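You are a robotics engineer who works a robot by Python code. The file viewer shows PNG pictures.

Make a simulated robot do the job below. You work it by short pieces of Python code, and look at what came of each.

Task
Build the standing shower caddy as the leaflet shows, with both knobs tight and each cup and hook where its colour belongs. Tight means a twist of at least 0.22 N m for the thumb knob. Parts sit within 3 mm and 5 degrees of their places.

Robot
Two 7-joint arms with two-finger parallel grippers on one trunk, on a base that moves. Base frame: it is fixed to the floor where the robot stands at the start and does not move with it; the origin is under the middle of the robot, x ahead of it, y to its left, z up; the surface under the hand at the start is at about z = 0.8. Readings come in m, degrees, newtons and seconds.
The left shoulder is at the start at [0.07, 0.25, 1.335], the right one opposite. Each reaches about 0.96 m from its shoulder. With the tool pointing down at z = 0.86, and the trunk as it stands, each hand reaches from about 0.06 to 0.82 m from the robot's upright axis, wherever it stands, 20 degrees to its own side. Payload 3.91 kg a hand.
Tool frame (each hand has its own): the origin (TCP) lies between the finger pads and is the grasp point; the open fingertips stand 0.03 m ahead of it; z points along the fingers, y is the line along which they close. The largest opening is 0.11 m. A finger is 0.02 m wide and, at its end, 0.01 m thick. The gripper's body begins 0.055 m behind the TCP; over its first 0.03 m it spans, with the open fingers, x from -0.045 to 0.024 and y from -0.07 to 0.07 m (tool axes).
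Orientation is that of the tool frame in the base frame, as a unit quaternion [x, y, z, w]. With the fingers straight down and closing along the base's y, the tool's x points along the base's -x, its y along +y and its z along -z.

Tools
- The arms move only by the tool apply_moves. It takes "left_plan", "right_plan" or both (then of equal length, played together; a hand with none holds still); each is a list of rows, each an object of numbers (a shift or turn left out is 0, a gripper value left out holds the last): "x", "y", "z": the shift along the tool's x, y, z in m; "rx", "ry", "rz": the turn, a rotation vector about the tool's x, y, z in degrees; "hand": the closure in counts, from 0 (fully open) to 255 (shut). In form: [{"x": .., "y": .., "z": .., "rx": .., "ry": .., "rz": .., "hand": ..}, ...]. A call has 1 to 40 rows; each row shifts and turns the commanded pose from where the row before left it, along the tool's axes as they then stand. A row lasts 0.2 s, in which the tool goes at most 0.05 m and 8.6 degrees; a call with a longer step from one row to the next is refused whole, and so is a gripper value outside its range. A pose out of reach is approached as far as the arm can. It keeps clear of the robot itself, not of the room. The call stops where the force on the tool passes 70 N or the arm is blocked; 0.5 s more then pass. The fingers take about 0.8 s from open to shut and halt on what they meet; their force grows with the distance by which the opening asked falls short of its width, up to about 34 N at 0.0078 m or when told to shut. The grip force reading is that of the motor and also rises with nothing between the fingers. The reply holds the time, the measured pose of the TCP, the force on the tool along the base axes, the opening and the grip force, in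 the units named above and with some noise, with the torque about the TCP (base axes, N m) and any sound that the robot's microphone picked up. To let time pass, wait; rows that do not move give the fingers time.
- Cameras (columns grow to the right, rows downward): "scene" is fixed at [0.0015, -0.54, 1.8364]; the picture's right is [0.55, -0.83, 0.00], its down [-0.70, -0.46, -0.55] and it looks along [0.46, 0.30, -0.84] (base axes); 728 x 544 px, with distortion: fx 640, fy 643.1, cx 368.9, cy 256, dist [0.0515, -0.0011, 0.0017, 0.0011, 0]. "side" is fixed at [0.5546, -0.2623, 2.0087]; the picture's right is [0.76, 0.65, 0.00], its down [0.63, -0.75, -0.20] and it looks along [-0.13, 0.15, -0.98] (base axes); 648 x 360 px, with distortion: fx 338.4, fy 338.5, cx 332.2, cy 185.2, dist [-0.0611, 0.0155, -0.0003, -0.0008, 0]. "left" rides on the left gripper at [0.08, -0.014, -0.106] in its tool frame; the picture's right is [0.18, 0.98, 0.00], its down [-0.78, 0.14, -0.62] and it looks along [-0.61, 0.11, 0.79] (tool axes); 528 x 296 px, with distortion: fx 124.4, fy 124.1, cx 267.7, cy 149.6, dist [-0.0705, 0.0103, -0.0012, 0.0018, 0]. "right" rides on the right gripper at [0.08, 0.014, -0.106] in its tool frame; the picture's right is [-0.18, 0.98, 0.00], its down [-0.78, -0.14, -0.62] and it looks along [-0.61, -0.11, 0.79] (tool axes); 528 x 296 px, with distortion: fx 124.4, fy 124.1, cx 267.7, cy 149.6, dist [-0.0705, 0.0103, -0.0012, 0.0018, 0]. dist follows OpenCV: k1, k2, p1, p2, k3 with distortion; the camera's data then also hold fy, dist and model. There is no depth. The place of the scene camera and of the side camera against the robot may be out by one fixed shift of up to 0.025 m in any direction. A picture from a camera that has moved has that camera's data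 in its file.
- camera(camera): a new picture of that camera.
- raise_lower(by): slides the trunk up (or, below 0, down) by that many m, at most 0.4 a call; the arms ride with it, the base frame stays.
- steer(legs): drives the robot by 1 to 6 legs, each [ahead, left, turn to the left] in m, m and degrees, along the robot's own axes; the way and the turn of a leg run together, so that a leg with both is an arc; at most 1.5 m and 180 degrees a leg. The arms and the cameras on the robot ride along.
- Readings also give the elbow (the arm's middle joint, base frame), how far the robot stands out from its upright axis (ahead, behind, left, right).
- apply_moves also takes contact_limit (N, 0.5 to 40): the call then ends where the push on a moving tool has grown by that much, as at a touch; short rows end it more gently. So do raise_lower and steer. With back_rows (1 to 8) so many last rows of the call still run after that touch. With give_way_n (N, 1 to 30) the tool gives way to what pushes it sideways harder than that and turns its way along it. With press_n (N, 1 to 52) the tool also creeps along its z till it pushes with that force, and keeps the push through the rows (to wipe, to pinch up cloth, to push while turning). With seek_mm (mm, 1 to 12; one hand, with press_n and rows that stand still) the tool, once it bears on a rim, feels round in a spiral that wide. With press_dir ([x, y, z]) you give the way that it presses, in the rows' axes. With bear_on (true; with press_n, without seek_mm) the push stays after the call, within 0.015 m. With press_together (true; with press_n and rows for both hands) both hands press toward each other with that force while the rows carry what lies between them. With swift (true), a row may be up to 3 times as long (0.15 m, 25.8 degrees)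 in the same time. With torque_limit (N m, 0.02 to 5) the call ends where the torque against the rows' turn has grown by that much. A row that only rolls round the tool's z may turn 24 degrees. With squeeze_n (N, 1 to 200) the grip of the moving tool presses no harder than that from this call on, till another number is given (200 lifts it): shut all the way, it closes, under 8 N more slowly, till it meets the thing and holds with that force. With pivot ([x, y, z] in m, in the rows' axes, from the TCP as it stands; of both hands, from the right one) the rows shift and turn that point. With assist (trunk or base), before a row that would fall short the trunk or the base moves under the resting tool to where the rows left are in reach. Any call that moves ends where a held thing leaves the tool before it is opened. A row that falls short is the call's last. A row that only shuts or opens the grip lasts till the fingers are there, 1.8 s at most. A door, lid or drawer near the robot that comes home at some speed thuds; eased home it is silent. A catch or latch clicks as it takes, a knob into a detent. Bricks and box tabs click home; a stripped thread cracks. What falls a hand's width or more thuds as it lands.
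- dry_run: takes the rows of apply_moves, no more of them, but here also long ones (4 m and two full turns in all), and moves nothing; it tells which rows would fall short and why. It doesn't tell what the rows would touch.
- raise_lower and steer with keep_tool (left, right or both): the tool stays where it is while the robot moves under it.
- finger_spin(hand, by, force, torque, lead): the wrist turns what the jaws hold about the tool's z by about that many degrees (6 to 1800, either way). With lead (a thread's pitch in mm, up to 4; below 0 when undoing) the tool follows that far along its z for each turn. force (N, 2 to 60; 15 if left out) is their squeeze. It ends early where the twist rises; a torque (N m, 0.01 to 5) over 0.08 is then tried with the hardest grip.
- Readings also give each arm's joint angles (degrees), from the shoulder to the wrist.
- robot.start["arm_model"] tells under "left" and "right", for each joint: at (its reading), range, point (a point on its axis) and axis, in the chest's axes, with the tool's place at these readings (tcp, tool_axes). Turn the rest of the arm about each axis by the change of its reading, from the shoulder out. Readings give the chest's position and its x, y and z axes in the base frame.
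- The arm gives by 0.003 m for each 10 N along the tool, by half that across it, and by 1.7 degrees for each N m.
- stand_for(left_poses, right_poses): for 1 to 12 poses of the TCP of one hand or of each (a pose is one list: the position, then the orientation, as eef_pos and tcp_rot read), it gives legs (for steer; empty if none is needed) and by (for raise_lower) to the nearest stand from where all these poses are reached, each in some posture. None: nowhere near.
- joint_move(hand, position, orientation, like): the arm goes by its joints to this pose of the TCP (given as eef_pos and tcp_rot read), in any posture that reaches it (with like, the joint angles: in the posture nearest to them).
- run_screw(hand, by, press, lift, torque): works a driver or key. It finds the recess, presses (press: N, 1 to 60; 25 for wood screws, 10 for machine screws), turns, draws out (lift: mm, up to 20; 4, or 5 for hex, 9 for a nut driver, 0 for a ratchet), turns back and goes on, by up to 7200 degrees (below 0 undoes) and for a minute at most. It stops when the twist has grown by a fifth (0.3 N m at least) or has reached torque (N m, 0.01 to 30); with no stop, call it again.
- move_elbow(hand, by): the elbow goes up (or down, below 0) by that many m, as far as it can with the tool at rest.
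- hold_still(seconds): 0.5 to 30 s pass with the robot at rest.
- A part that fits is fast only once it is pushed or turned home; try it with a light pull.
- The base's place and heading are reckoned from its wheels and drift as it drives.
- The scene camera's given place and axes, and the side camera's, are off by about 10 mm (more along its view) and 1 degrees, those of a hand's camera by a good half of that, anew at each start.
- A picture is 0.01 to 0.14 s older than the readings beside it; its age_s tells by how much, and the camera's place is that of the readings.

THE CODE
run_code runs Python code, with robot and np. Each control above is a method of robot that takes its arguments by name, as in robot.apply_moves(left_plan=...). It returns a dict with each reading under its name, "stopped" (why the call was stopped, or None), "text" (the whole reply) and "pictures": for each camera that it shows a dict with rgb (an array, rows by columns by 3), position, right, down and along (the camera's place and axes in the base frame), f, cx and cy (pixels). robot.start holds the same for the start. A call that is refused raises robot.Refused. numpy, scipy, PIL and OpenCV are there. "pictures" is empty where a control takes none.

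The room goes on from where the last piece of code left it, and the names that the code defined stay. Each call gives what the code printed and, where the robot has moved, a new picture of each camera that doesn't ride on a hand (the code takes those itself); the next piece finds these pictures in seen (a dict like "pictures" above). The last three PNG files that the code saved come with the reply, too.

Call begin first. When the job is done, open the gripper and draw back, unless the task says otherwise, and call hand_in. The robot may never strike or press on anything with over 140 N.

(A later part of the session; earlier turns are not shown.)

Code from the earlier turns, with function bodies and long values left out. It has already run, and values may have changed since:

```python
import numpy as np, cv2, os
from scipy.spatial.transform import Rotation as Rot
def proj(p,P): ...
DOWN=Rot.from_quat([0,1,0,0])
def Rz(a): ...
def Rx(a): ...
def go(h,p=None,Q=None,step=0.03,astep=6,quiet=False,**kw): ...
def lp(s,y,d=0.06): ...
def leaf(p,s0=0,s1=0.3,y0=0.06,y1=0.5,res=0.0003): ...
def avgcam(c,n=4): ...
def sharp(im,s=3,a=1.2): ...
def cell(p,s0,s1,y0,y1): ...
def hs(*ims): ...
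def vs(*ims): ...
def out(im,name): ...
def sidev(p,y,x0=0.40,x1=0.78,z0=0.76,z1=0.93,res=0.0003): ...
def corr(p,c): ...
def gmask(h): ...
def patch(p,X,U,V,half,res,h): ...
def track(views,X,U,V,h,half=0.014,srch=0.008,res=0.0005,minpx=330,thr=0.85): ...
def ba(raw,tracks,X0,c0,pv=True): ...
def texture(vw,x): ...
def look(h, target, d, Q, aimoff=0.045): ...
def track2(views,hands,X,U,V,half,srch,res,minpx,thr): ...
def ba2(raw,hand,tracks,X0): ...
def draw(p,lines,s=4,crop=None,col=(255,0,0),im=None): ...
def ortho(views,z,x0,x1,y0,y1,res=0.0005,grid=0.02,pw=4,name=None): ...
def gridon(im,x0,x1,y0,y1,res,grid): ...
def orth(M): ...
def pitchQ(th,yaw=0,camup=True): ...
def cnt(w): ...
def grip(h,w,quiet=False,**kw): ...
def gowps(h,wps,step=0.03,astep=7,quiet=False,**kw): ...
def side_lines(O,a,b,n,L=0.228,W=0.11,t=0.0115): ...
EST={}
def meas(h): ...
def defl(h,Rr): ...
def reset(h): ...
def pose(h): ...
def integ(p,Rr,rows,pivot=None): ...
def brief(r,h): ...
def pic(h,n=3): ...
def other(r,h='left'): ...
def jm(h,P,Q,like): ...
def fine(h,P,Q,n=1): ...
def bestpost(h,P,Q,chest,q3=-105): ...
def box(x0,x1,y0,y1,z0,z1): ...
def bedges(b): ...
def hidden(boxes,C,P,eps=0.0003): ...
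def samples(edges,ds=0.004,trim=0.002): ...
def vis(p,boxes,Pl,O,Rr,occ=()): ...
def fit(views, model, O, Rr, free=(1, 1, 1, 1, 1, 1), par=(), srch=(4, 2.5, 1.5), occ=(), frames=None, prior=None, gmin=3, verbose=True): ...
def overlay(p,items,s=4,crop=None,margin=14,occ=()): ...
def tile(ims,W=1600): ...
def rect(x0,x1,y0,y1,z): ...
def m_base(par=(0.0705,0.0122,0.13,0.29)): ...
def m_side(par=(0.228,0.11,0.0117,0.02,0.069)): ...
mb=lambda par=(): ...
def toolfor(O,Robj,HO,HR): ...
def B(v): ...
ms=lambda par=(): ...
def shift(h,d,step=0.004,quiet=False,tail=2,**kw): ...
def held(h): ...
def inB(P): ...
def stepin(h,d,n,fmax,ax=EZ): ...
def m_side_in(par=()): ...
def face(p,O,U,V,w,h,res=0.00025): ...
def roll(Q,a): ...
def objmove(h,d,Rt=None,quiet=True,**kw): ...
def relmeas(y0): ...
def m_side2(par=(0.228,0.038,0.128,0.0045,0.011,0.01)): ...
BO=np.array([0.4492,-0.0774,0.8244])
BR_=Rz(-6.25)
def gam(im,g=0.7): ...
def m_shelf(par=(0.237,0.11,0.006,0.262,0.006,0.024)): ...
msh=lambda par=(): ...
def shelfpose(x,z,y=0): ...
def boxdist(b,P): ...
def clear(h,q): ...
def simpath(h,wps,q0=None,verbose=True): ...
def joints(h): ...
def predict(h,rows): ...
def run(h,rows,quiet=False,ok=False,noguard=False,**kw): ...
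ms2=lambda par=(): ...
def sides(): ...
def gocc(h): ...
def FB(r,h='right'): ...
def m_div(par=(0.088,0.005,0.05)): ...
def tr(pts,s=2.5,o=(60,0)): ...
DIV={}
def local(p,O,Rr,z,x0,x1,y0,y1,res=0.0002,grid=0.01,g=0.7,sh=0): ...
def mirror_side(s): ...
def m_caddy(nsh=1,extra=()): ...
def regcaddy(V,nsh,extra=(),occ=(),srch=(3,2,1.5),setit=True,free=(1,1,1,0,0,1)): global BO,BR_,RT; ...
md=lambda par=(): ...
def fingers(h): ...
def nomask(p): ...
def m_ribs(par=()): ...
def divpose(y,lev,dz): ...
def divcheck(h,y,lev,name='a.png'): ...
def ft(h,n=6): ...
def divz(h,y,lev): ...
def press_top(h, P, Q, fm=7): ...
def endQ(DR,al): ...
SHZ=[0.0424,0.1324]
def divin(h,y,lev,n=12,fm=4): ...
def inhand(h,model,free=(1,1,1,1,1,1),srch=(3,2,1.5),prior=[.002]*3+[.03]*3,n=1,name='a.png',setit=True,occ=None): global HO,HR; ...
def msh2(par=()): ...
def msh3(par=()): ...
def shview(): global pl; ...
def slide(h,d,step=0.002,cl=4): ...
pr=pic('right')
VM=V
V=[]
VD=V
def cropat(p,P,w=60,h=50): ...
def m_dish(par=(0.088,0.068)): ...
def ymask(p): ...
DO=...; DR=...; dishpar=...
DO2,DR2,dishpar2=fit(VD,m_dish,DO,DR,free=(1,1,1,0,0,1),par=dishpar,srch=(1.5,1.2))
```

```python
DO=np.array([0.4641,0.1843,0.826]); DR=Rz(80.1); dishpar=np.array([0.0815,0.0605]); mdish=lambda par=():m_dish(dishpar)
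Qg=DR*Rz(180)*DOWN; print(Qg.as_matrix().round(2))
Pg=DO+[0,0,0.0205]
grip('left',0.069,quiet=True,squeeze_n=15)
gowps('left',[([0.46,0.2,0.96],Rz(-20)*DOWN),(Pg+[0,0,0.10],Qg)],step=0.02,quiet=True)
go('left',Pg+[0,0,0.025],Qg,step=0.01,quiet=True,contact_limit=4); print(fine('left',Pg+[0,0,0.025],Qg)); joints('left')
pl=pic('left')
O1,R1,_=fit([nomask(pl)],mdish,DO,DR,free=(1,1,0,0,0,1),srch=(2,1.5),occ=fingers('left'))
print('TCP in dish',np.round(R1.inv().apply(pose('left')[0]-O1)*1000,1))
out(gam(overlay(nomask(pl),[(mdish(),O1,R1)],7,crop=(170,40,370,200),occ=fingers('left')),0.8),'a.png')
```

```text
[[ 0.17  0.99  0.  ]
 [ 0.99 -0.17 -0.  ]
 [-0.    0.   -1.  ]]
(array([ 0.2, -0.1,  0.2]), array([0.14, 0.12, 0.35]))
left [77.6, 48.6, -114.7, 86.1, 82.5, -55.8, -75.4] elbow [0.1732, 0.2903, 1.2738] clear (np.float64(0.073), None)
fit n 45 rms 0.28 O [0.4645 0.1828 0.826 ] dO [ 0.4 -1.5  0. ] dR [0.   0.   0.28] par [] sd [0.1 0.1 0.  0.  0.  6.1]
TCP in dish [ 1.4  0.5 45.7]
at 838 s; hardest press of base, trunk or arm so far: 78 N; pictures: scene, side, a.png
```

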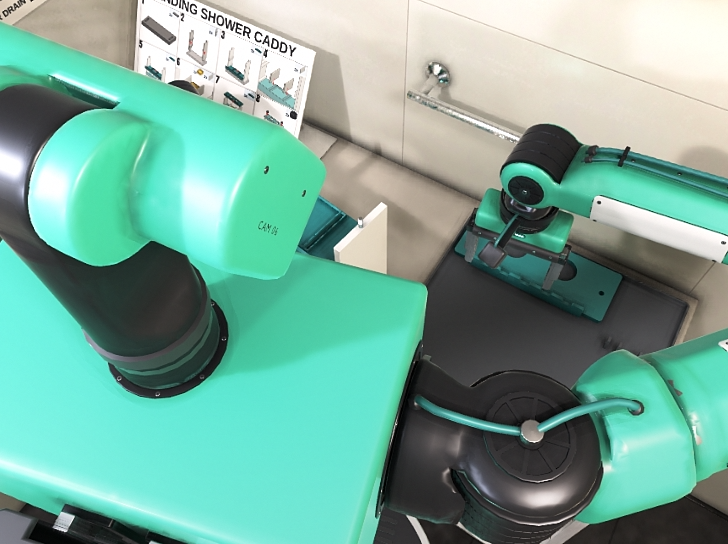

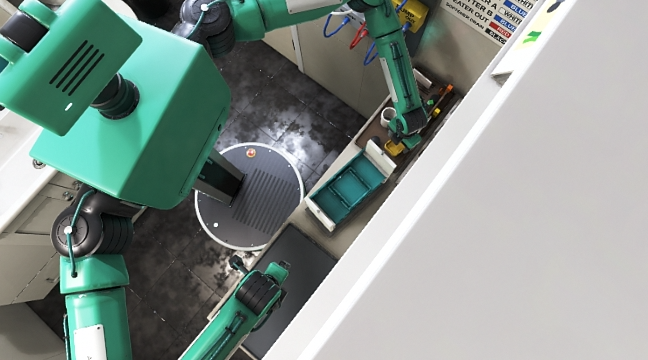

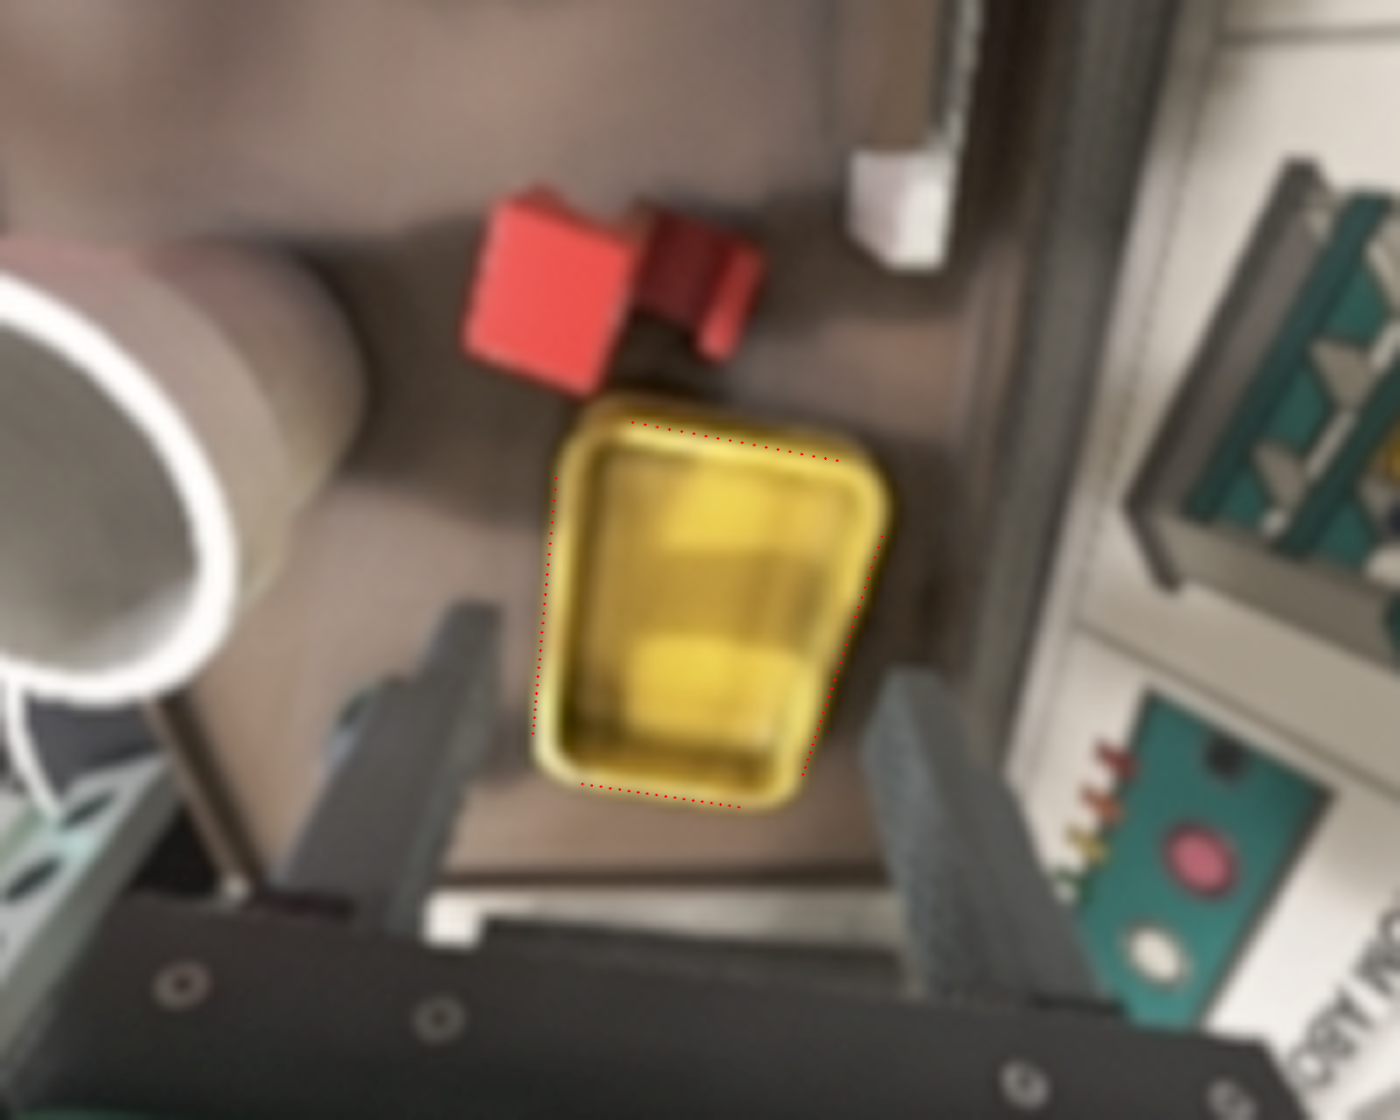

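```python
DO=0.5*(DO+O1); Pg=DO+[0,0,0.0205]
r=go('left',Pg,Qg,step=0.003,contact_limit=3)
if not r['stopped']:
    grip('left',0.0,squeeze_n=15)
    p,Rr=pose('left'); HO=Rr.inv().apply(DO-p); HR=Rr.inv()*DR; print(HO)
    pl0=pic('left')
    shift('left',[0,0,0.015],step=0.003)
    shift('left',[0,0,0.10],step=0.012)
    pl=inhand('left',mdish,free=(1,1,0,0,0,1),prior=[.002]*3+[.01]*3)
    out(hs(gam(draw(pl0,[],4,(170,40,370,200)),0.8),gam(draw(pl,[],4,(170,40,370,200)),0.8)),'b.png')
```

```text
left t 841.0 p [0.4634 0.1833 0.8466] z [-0.004  0.002 -1.   ] x [0.176 0.984 0.001] F [0.3, 0.1, -0.8] T [-0.01, -0.03, 0.02] w 0.069 g 0.2 stop: None
left t 841.9 p [0.4637 0.1828 0.8466] z [ 0.001 -0.002 -1.   ] x [ 0.176  0.984 -0.001] F [-0.6, 0.3, 0.5] T [0.02, 0.01, -0.02] w 0.0575 g 12.4 stop: None
[0.0002 0.0002 0.0205]
left t 843.4 p [0.4636 0.1834 0.8617] z [-0.002 -0.001 -1.   ] x [ 0.176  0.984 -0.002] F [-0.3, -0.7, 0.6] T [-0.02, 0.01, -0.01] w 0.0572 g 13.2 stop: None
left t 845.7 p [0.4643 0.1829 0.9617] z [-0.003 -0.003 -1.   ] x [ 0.176  0.984 -0.003] F [0.0, 0.1, -0.3] T [-0.01, -0.01, 0.01] w 0.0572 g 12.7 stop: None
fit n 25 rms 0.27 O [0.4646 0.1821 0.9413] dO [ 0.1 -1.4  0. ] dR [0.   0.   0.18] par [] sd [0.2 0.1 0.  0.  0.  6.3]
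HO [-0.0013  0.0005  0.0205] obj euler [ 0.03  0.02 80.25]
at 846 s; hardest press of base, trunk or arm so far: 78 N; pictures: scene, side, a.png, b.png
```

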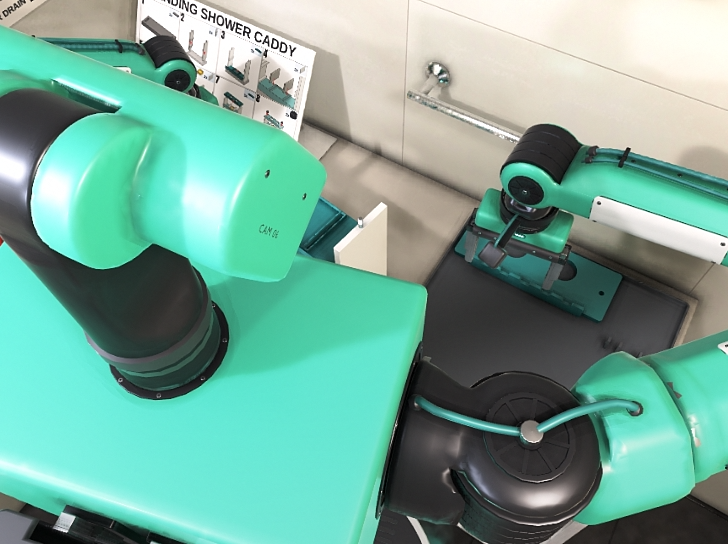

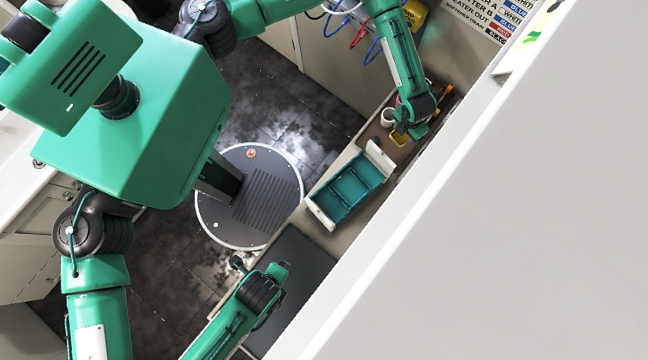

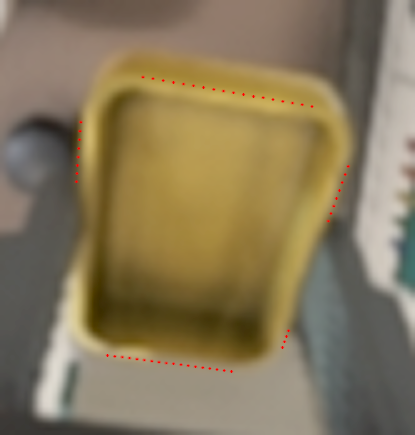

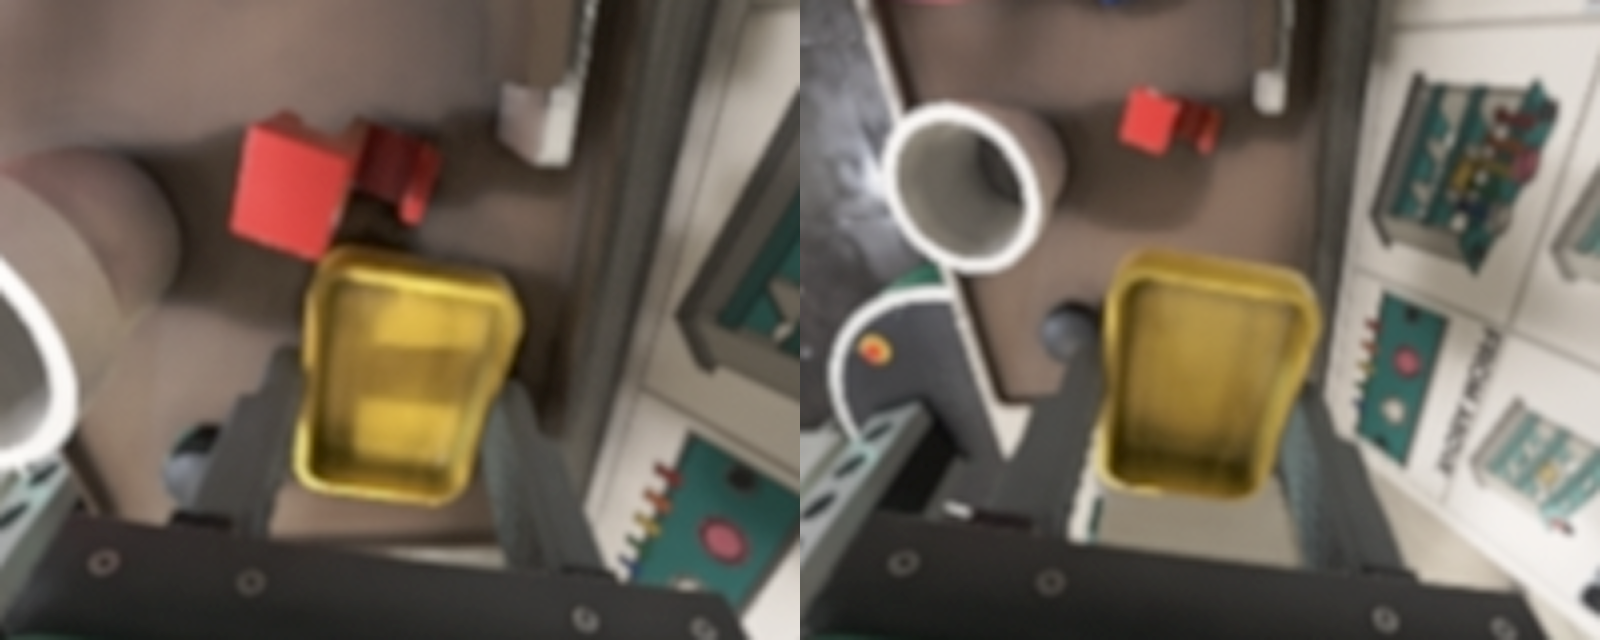

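```python
HO=np.array([0.0002,0.0003,0.0205]); HR=Qg.inv()*DR
Rdi=BR_*Rz(180)
P,Q=toolfor(B([0,0,SHZ[1]+0.020+0.022]),Rdi,HO,HR); print(P,Q.as_matrix().round(2))
p0,Q0=pose('left')
W=[([p0[0],p0[1],1.15],Rz(30)*Q0),([P[0],P[1],1.155],Q),([P[0],P[1],1.08],Q)]
simpath('left',W+[(P,Q)])
gowps('left',W,step=0.025,astep=5,quiet=True)
go('left',P,Q,step=0.01,contact_limit=4); print(fine('left',P,Q)); joints('left')
pl=pic('left')
O_,R_=held('left')
b1,r1=regcaddy([nomask(pl)],2,occ=fingers('left')+[([box(-.042,.042,-.031,.031,-.02,0.002)],O_,R_)],srch=(2,1.5),setit=False,free=(1,1,0,0,0,1))
print(np.round(r1.inv().apply(O_-b1)*1000,1))
g=[[b1+r1.apply([x,y,SHZ[1]+0.008]) for x,y in[(-.0445,.035),(.0445,.035),(.0445,-.035),(-.0445,-.035),(-.0445,.035)]]]
out(hs(gam(draw(pl,[],5,(180,30,350,190)),0.8),gam(draw(pl,g,5,(180,30,350,190)),0.8)),'a.png')
out(hs(*[local(v,BO,BR_,SHZ[1]+0.008,-0.07,0.07,-0.06,0.06,res=0.00025,grid=0.01) for v in VM[1:]]),'b.png')
```

```text
[ 0.4498 -0.0771  1.0192] [[-0.99  0.11 -0.  ]
 [ 0.11  0.99  0.  ]
 [ 0.   -0.   -1.  ]]
[ 100.   58. -103.  100.   94.  -84.  -46.] elbow [0.12 0.31 1.37] wrist [0.46 0.18 1.34] m 31 e 0.0 clear 0.082 None
[ 101.   35. -102.  115.   96.  -81.   55.] elbow [0.26 0.24 1.4 ] wrist [ 0.45 -0.08  1.35] m 29 e 0.0 clear 0.137 0.249
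[  94.   34. -106.  114.   88.  -76.   56.] elbow [0.27 0.23 1.36] wrist [ 0.45 -0.08  1.27] m 29 e 0.0 clear 0.116 0.208
[  89.   33. -110.  112.   82.  -72.   57.] elbow [0.28 0.23 1.33] wrist [ 0.45 -0.08  1.21] m 30 e 0.0 clear 0.082 0.187
left t 855.6 p [ 0.4509 -0.0772  1.0194] z [-0.    -0.002 -1.   ] x [-0.994  0.112 -0.   ] F [0.0, -0.5, -0.6] T [-0.04, 0.01, -0.02] w 0.0572 g 13.4 stop: None
(array([ 0.1, -0.3, -0.1]), array([-0.12, -0.15,  0.12]))
left [88.2, 33.1, -109.1, 112.8, 80.2, -72.0, 57.5] elbow [0.2732, 0.2319, 1.3273] clear (np.float64(0.082), np.float64(0.194))
fit n 538 rms 0.3 O [ 0.4504 -0.0762  0.8243] dO [0.7 0.6 0. ] dR [0.   0.   0.12] par [] sd [0.  0.1 0.  0.  0.  0.3]
caddy [ 0.4504 -0.0762  0.8243] -6.43
[ -0.5  -0.9 174.3]
at 856 s; hardest press of base, trunk or arm so far: 78 N; pictures: scene, side, a.png, b.png
```

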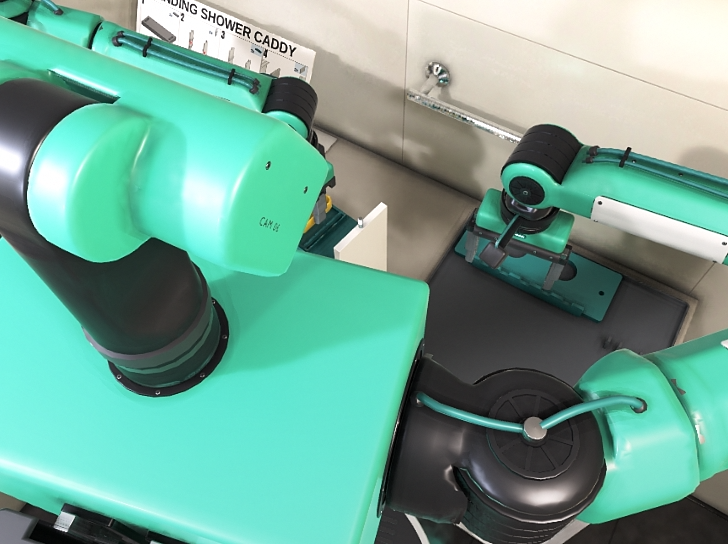

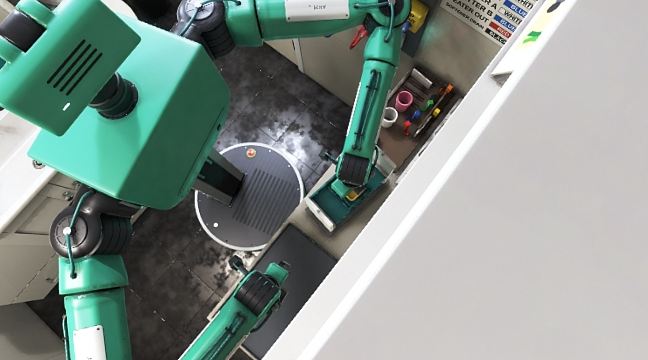

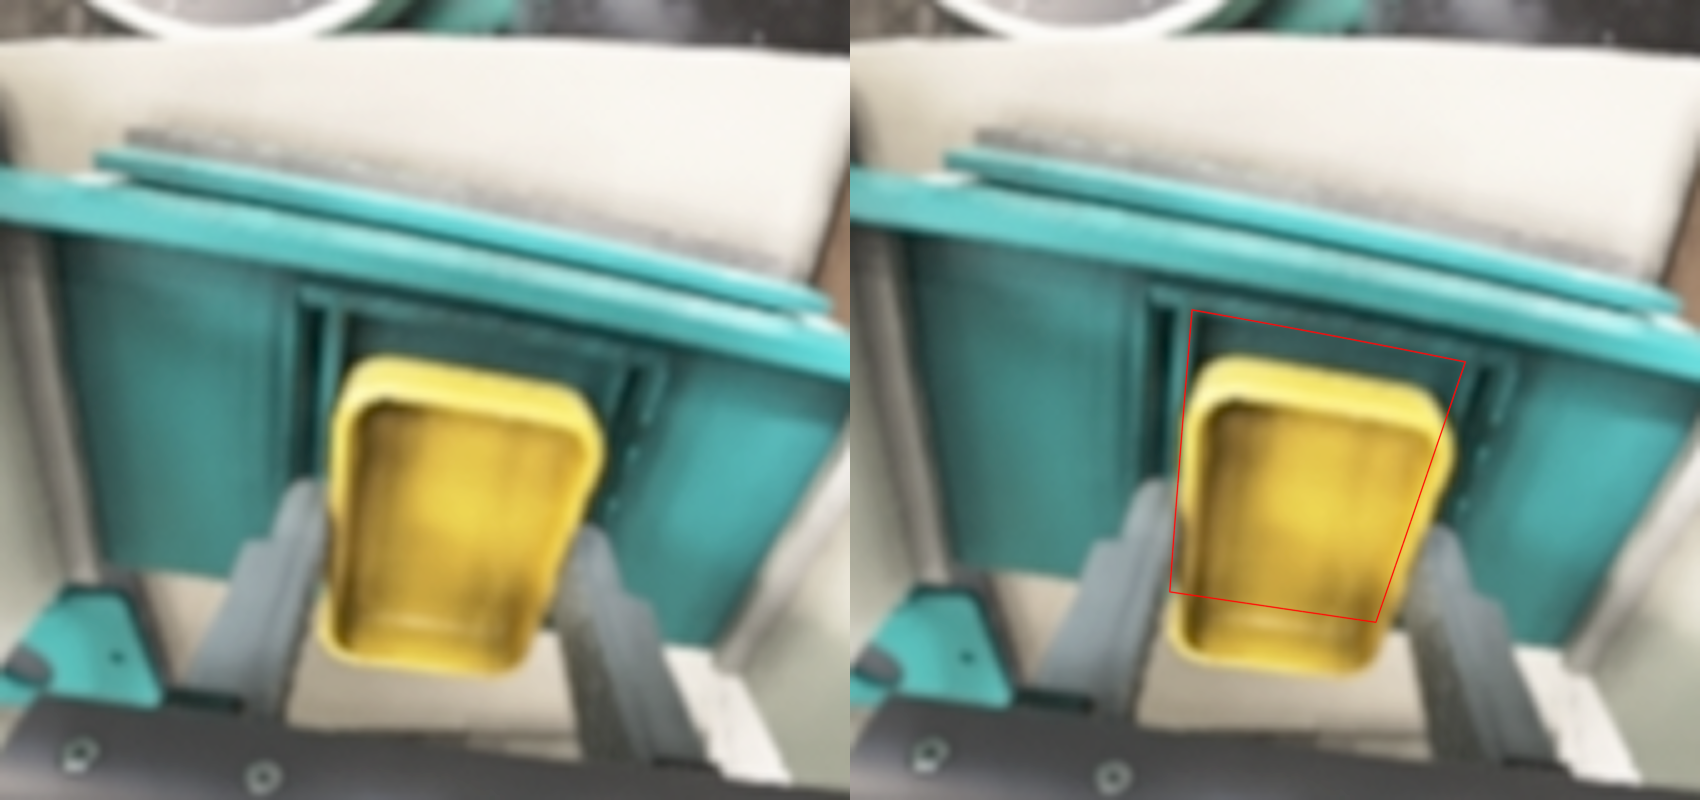

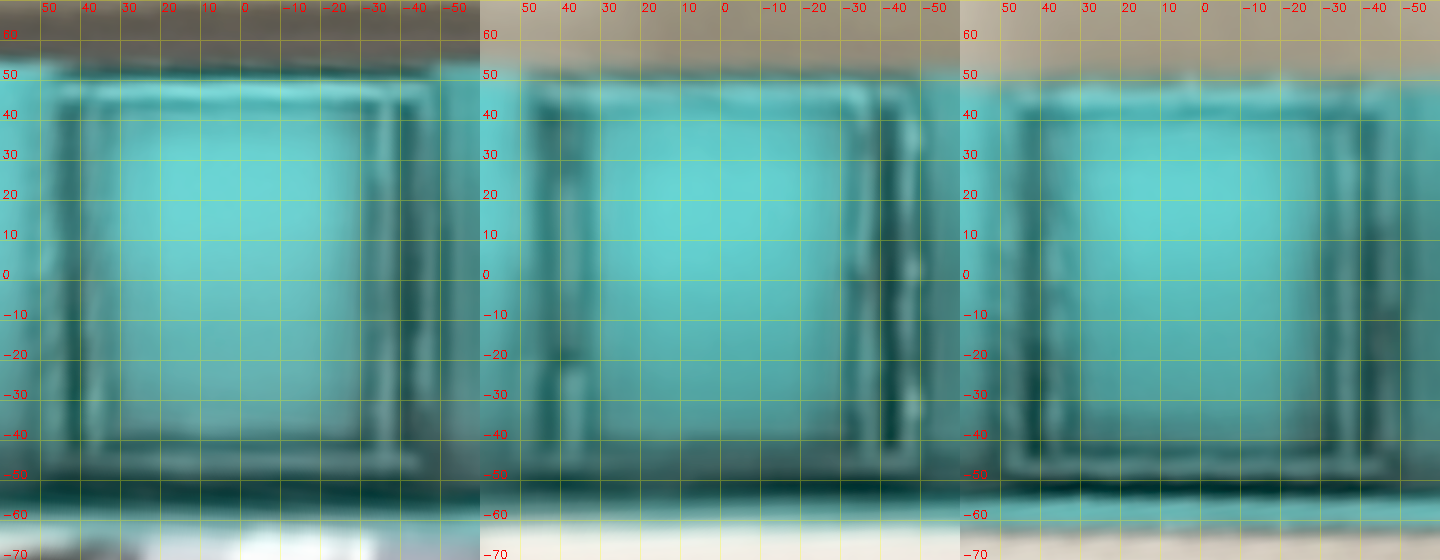

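```python
BO[:2]=[0.4502,-0.0762]; BR_=Rz(-6.5); RT=BR_*Rz(180); Rdi=BR_*Rz(180)
P,Q=toolfor(B([0,0,SHZ[1]+0.020+0.004]),Rdi,HO,HR)
r=go('left',P,Q,step=0.003,contact_limit=3,quiet=True); print(r['stopped'])
for i in range(7):
    r=shift('left',[0,0,-0.001],quiet=True,tail=3); pm,Rm=meas('left'); F=r['left_wrist_force']
    print(np.round((inB(pm+Rm.apply(HO))-[0,0,SHZ[1]+0.02])*1000,1),F,r['left_ft_torque'])
    if F[2]>2.2: break
```

```text
None
[0.5 2.  2.4] [0.0, -0.2, 0.4] [-0.01, 0.01, 0.03]
[-0.4  1.   2. ] [-0.5, 0.3, -0.2] [-0.02, 0.02, -0.03]
[-1.6  2.2  1.3] [0.2, 0.9, -1.0] [0.0, -0.02, 0.0]
[0.1 1.  0.2] [0.2, -0.6, -0.3] [0.01, -0.04, 0.01]
[-0.  1. -0.] [0.6, 0.3, 1.5] [-0.06, -0.09, -0.02]
[-1.   1.3 -0.6] [0.7, 0.3, 4.4] [-0.12, -0.06, -0.02]
at 863 s; hardest press of base, trunk or arm so far: 78 N; pictures: scene, side
```

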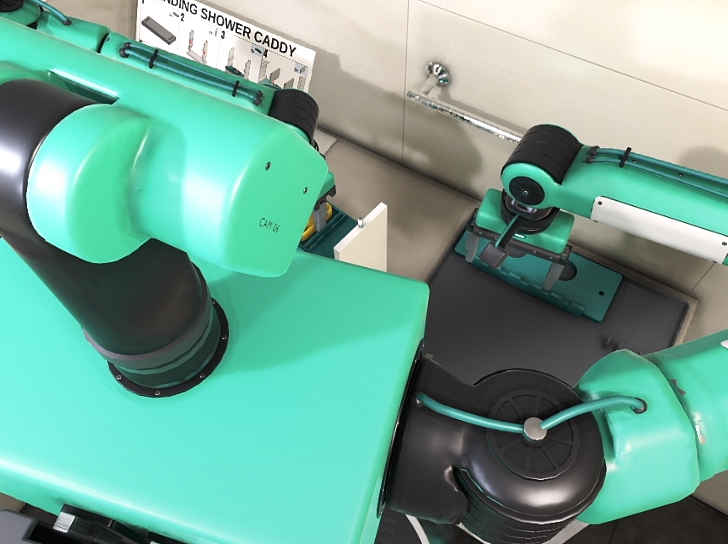

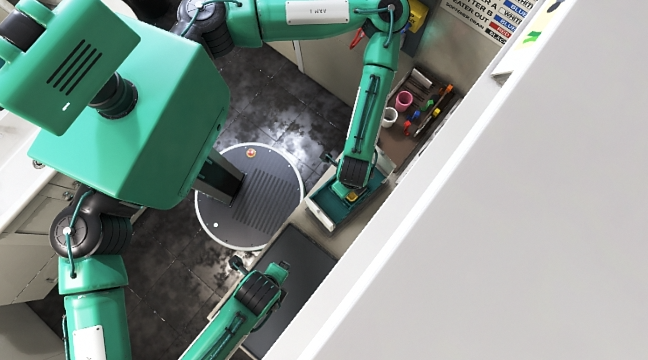

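```python
shift('left',[0,0,0.0025],quiet=True); shift('left',BR_.apply([0.0003,-0.001,0]),quiet=True); r=shift('left',[0,0,-0.0017],quiet=True,tail=3)
pm,Rm=meas('left'); print(np.round((inB(pm+Rm.apply(HO))-[0,0,SHZ[1]+0.02])*1000,1),r['left_wrist_force'])
grip('left',0.068)
shift('left',[0,0,0.025],step=0.004,quiet=True)
grip('left',0.09,quiet=True)
go('left',B([0.035,0,SHZ[1]+0.09]),BR_*DOWN,step=0.01,quiet=True); v1=nomask(pic('left'))
go('left',B([0.06,0,SHZ[1]+0.13]),BR_*DOWN,step=0.01,quiet=True); v2=nomask(pic('left'))
go('left',B([0.0,-0.03,0.33]),BR_*Rz(-90)*DOWN,step=0.015,astep=5,quiet=True) if False else None
b1,r1=regcaddy([v1,v2],2,srch=(2,1.5),setit=False,free=(1,1,0,0,0,1),extra=[box(-.042,.042,-.031,.031,SHZ[1],SHZ[1]+.022)])
O1,R1,_=fit([v1,v2],mdish,B([0,0,SHZ[1]+0.02]),BR_,free=(1,1,1,0,0,1),srch=(2,1.5))
print(np.round(r1.inv().apply(O1-b1)*1000,1),(r1.inv()*R1).as_euler('xyz',degrees=True))
out(hs(*[gam(draw(v,[],6,cropat(v,B([0,0,0.14]),65,55)),0.8) for v in (v1,v2)]),'a.png')
out(hs(*[local(v,b1,r1,SHZ[1]+z,-0.07,0.07,-0.06,0.06,res=0.00025,grid=0.01) for v in (v2,) for z in (0,0.008,0.021)]),'b.png')
```

```text
[-0.6  0.2  0.1] [0.3, -0.7, 2.6]
left t 866.3 p [ 0.4499 -0.0763  0.996 ] z [-0.004  0.    -1.   ] x [-0.993  0.12   0.004] F [0.5, 0.1, 0.4] T [0.02, 0.03, 0.01] w 0.0685 g 0.1 stop: None
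fit n 704 rms 0.37 O [ 0.4502 -0.0761  0.8243] dO [0.  0.1 0. ] dR [0.  0.  0.1] par [] sd [0.  0.  0.  0.  0.  0.2]
caddy [ 0.4502 -0.0761  0.8243] -6.4
fit n 88 rms 0.24 O [ 0.4494 -0.0754  0.9763] dO [-0.8  0.8 -0.4] dR [ 0.    0.   -0.17] par [] sd [0.1 0.1 0.4 0.  0.  3.9]
[ -0.9   0.6 152. ] [ 0.     0.    -0.271]
at 872 s; hardest press of base, trunk or arm so far: 78 N; pictures: scene, side, a.png, b.png
```

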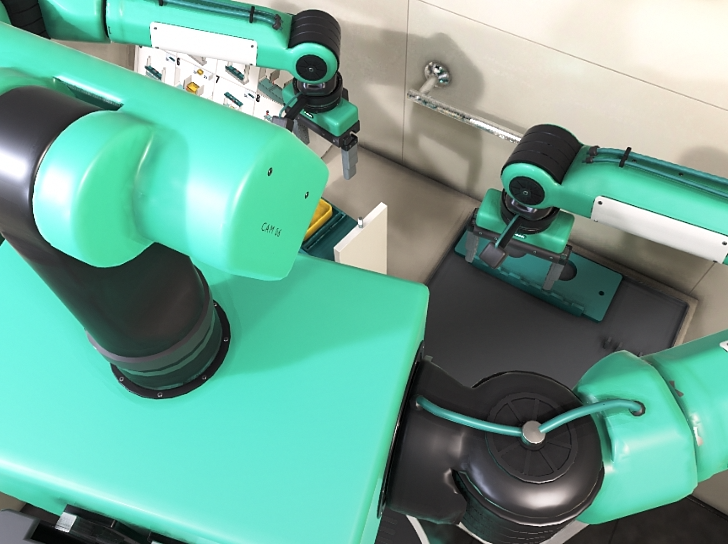

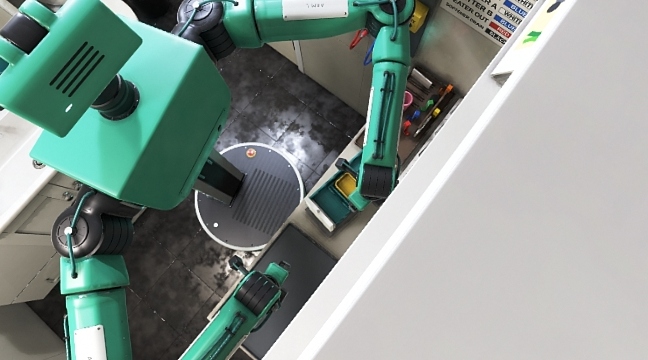

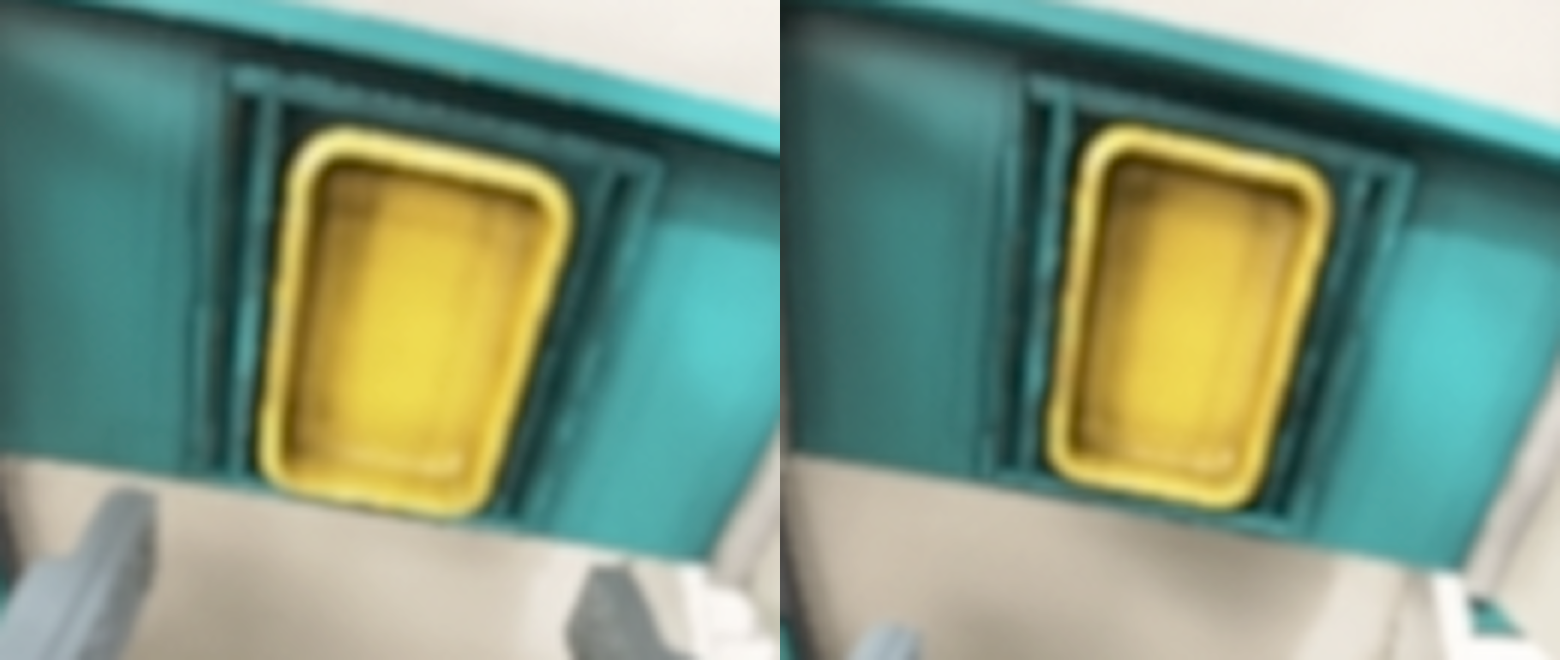

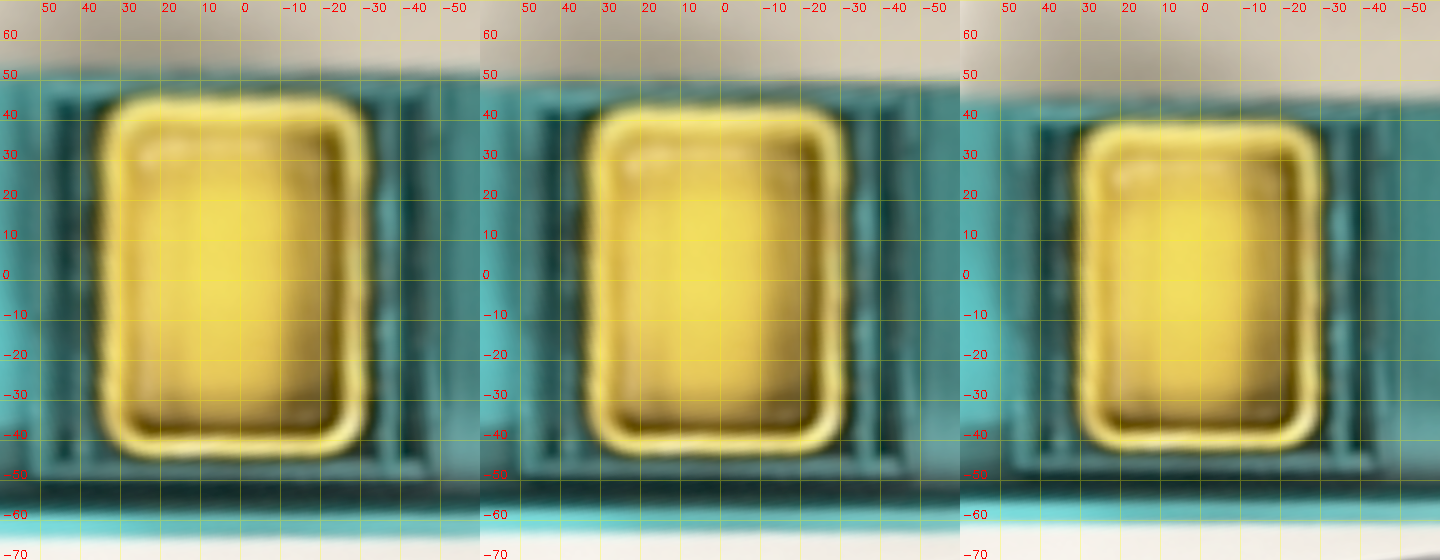

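```python
gowps('left',[(B([0.03,0,0.33]),BR_*DOWN),([0.47,0.2,1.15],Rz(-30)*DOWN),([0.49,0.24,1.0],Rz(-10)*DOWN)],step=0.025,quiet=True)
V=[]
go('left',[0.52,0.28,0.95],Rz(0)*DOWN,step=0.02,quiet=True); V.append(nomask(pic('left')))
go('left',[0.495,0.30,0.945],Rz(80)*DOWN,step=0.02,quiet=True); V.append(nomask(pic('left'))); joints('left')
go('left',[0.49,0.24,0.945],Rz(-90)*DOWN,step=0.02,quiet=True) if False else None
VC=V
print(DIV)
out(tile([gam(draw(v,[],6,cropat(v,[0.48,0.30,0.84],65,60)),0.7) for v in V]),'a.png')
```

```text
left [82.3, 52.9, -107.9, 73.9, 92.2, -65.5, 83.4] elbow [0.1543, 0.3, 1.2918] clear (np.float64(0.197), None)
{'a': (array([0.3556, 0.1396, 0.8503]), Rotation.from_matrix(array([[-0.1365, -0.9906,  0.    ],
                            [ 0.9906, -0.1365,  0.    ],
                            [ 0.    ,  0.    ,  1.    ]])), array([0.0897, 0.0053, 0.047 ])), 'b': (array([0.4717, 0.1084, 0.85  ]), Rotation.from_matrix(array([[-0.9988, -0.0491,  0.    ],
                            [ 0.0491, -0.9988,  0.    ],
                            [ 0.    ,  0.    ,  1.    ]])), array([0.089 , 0.0064, 0.0419])), 'c': (array([0.4933, 0.2978, 0.8492]), Rotation.from_matrix(array([[ 0.0003, -1.    ,  0.    ],
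                            [ 1.    ,  0.0003,  0.    ],
                            [ 0.    ,  0.    ,  1.    ]])), array([0.0878, 0.0058, 0.0426])), 'd': (array([0.3717, 0.448 , 0.8502]), Rotation.from_matrix(array([[ 0.9988,  0.0498,  0.    ],
                            [-0.0498,  0.9988, -0.    ],
                            [-0.    ,  0.    ,  1.    ]])), array([0.0886, 0.0069, 0.0418]))}
at 884 s; hardest press of base, trunk or arm so far: 78 N; pictures: scene, side, a.png
```

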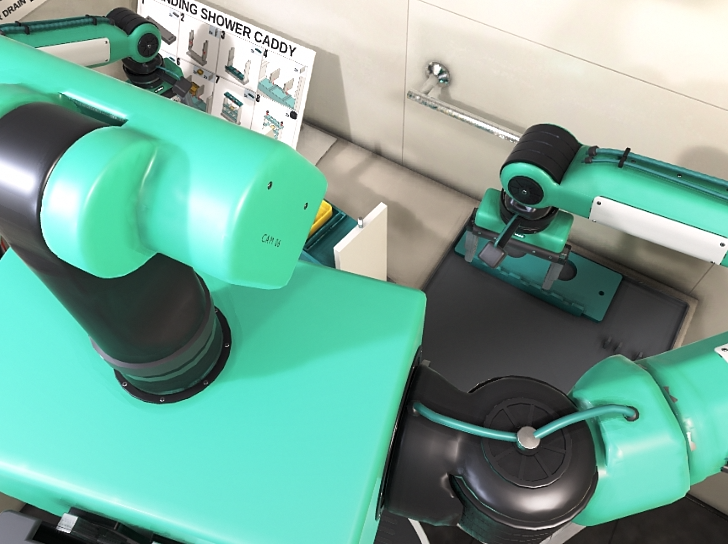

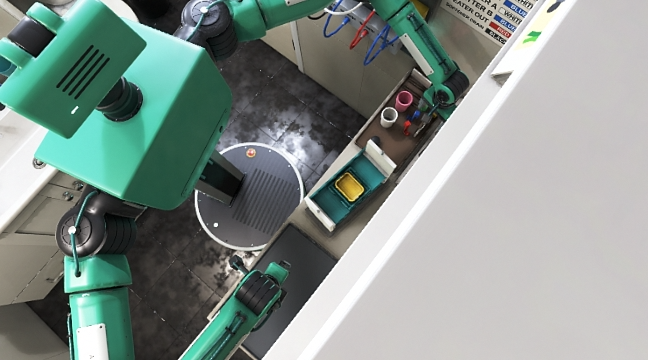

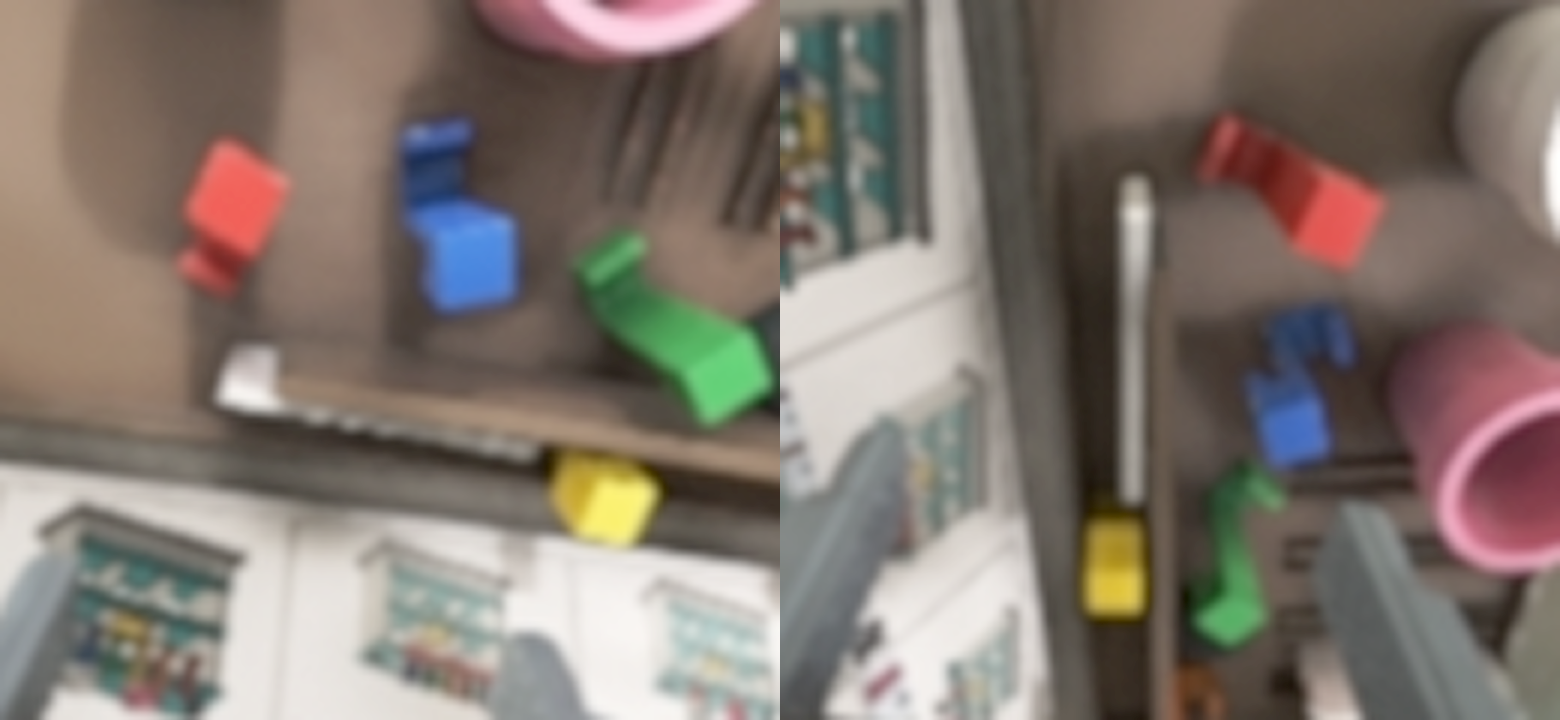

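```python
CO,CR,_=DIV['c']
wall=[([box(0.477,0.485,0.268,0.47,0.8,0.866)],np.zeros(3),Rot.identity())]
VV=VC+[VD[0],VD[1],VD[2],VD[3]]
O1,R1,_=fit(VV,md,CO,CR,free=(1,1,1,0,0,1),occ=wall,srch=(2,1.5))
print(R1.as_euler('xyz',degrees=True))
ims=[]
for z in(0.85,0.866):
    ims.append(hs(*[local(v,np.zeros(3),Rot.identity(),z,0.42,0.53,0.22,0.39,res=0.00022,grid=0.01,g=0.6,sh=4) for v in VC]))
out(vs(*ims),'a.png')
out(tile([gam(overlay(v,[(md(),O1,R1)],6,occ=wall),0.7) for v in VV]),'b.png')
```

```text
fit n 296 rms 0.24 O [0.4921 0.2977 0.852 ] dO [-1.2 -0.1  2.8] dR [0.   0.   0.14] par [] sd [0.1 0.1 0.3 0.  0.  1.9]
[ 0.      0.     90.1198]
at 884 s; hardest press of base, trunk or arm so far: 78 N; pictures: a.png, b.png
```

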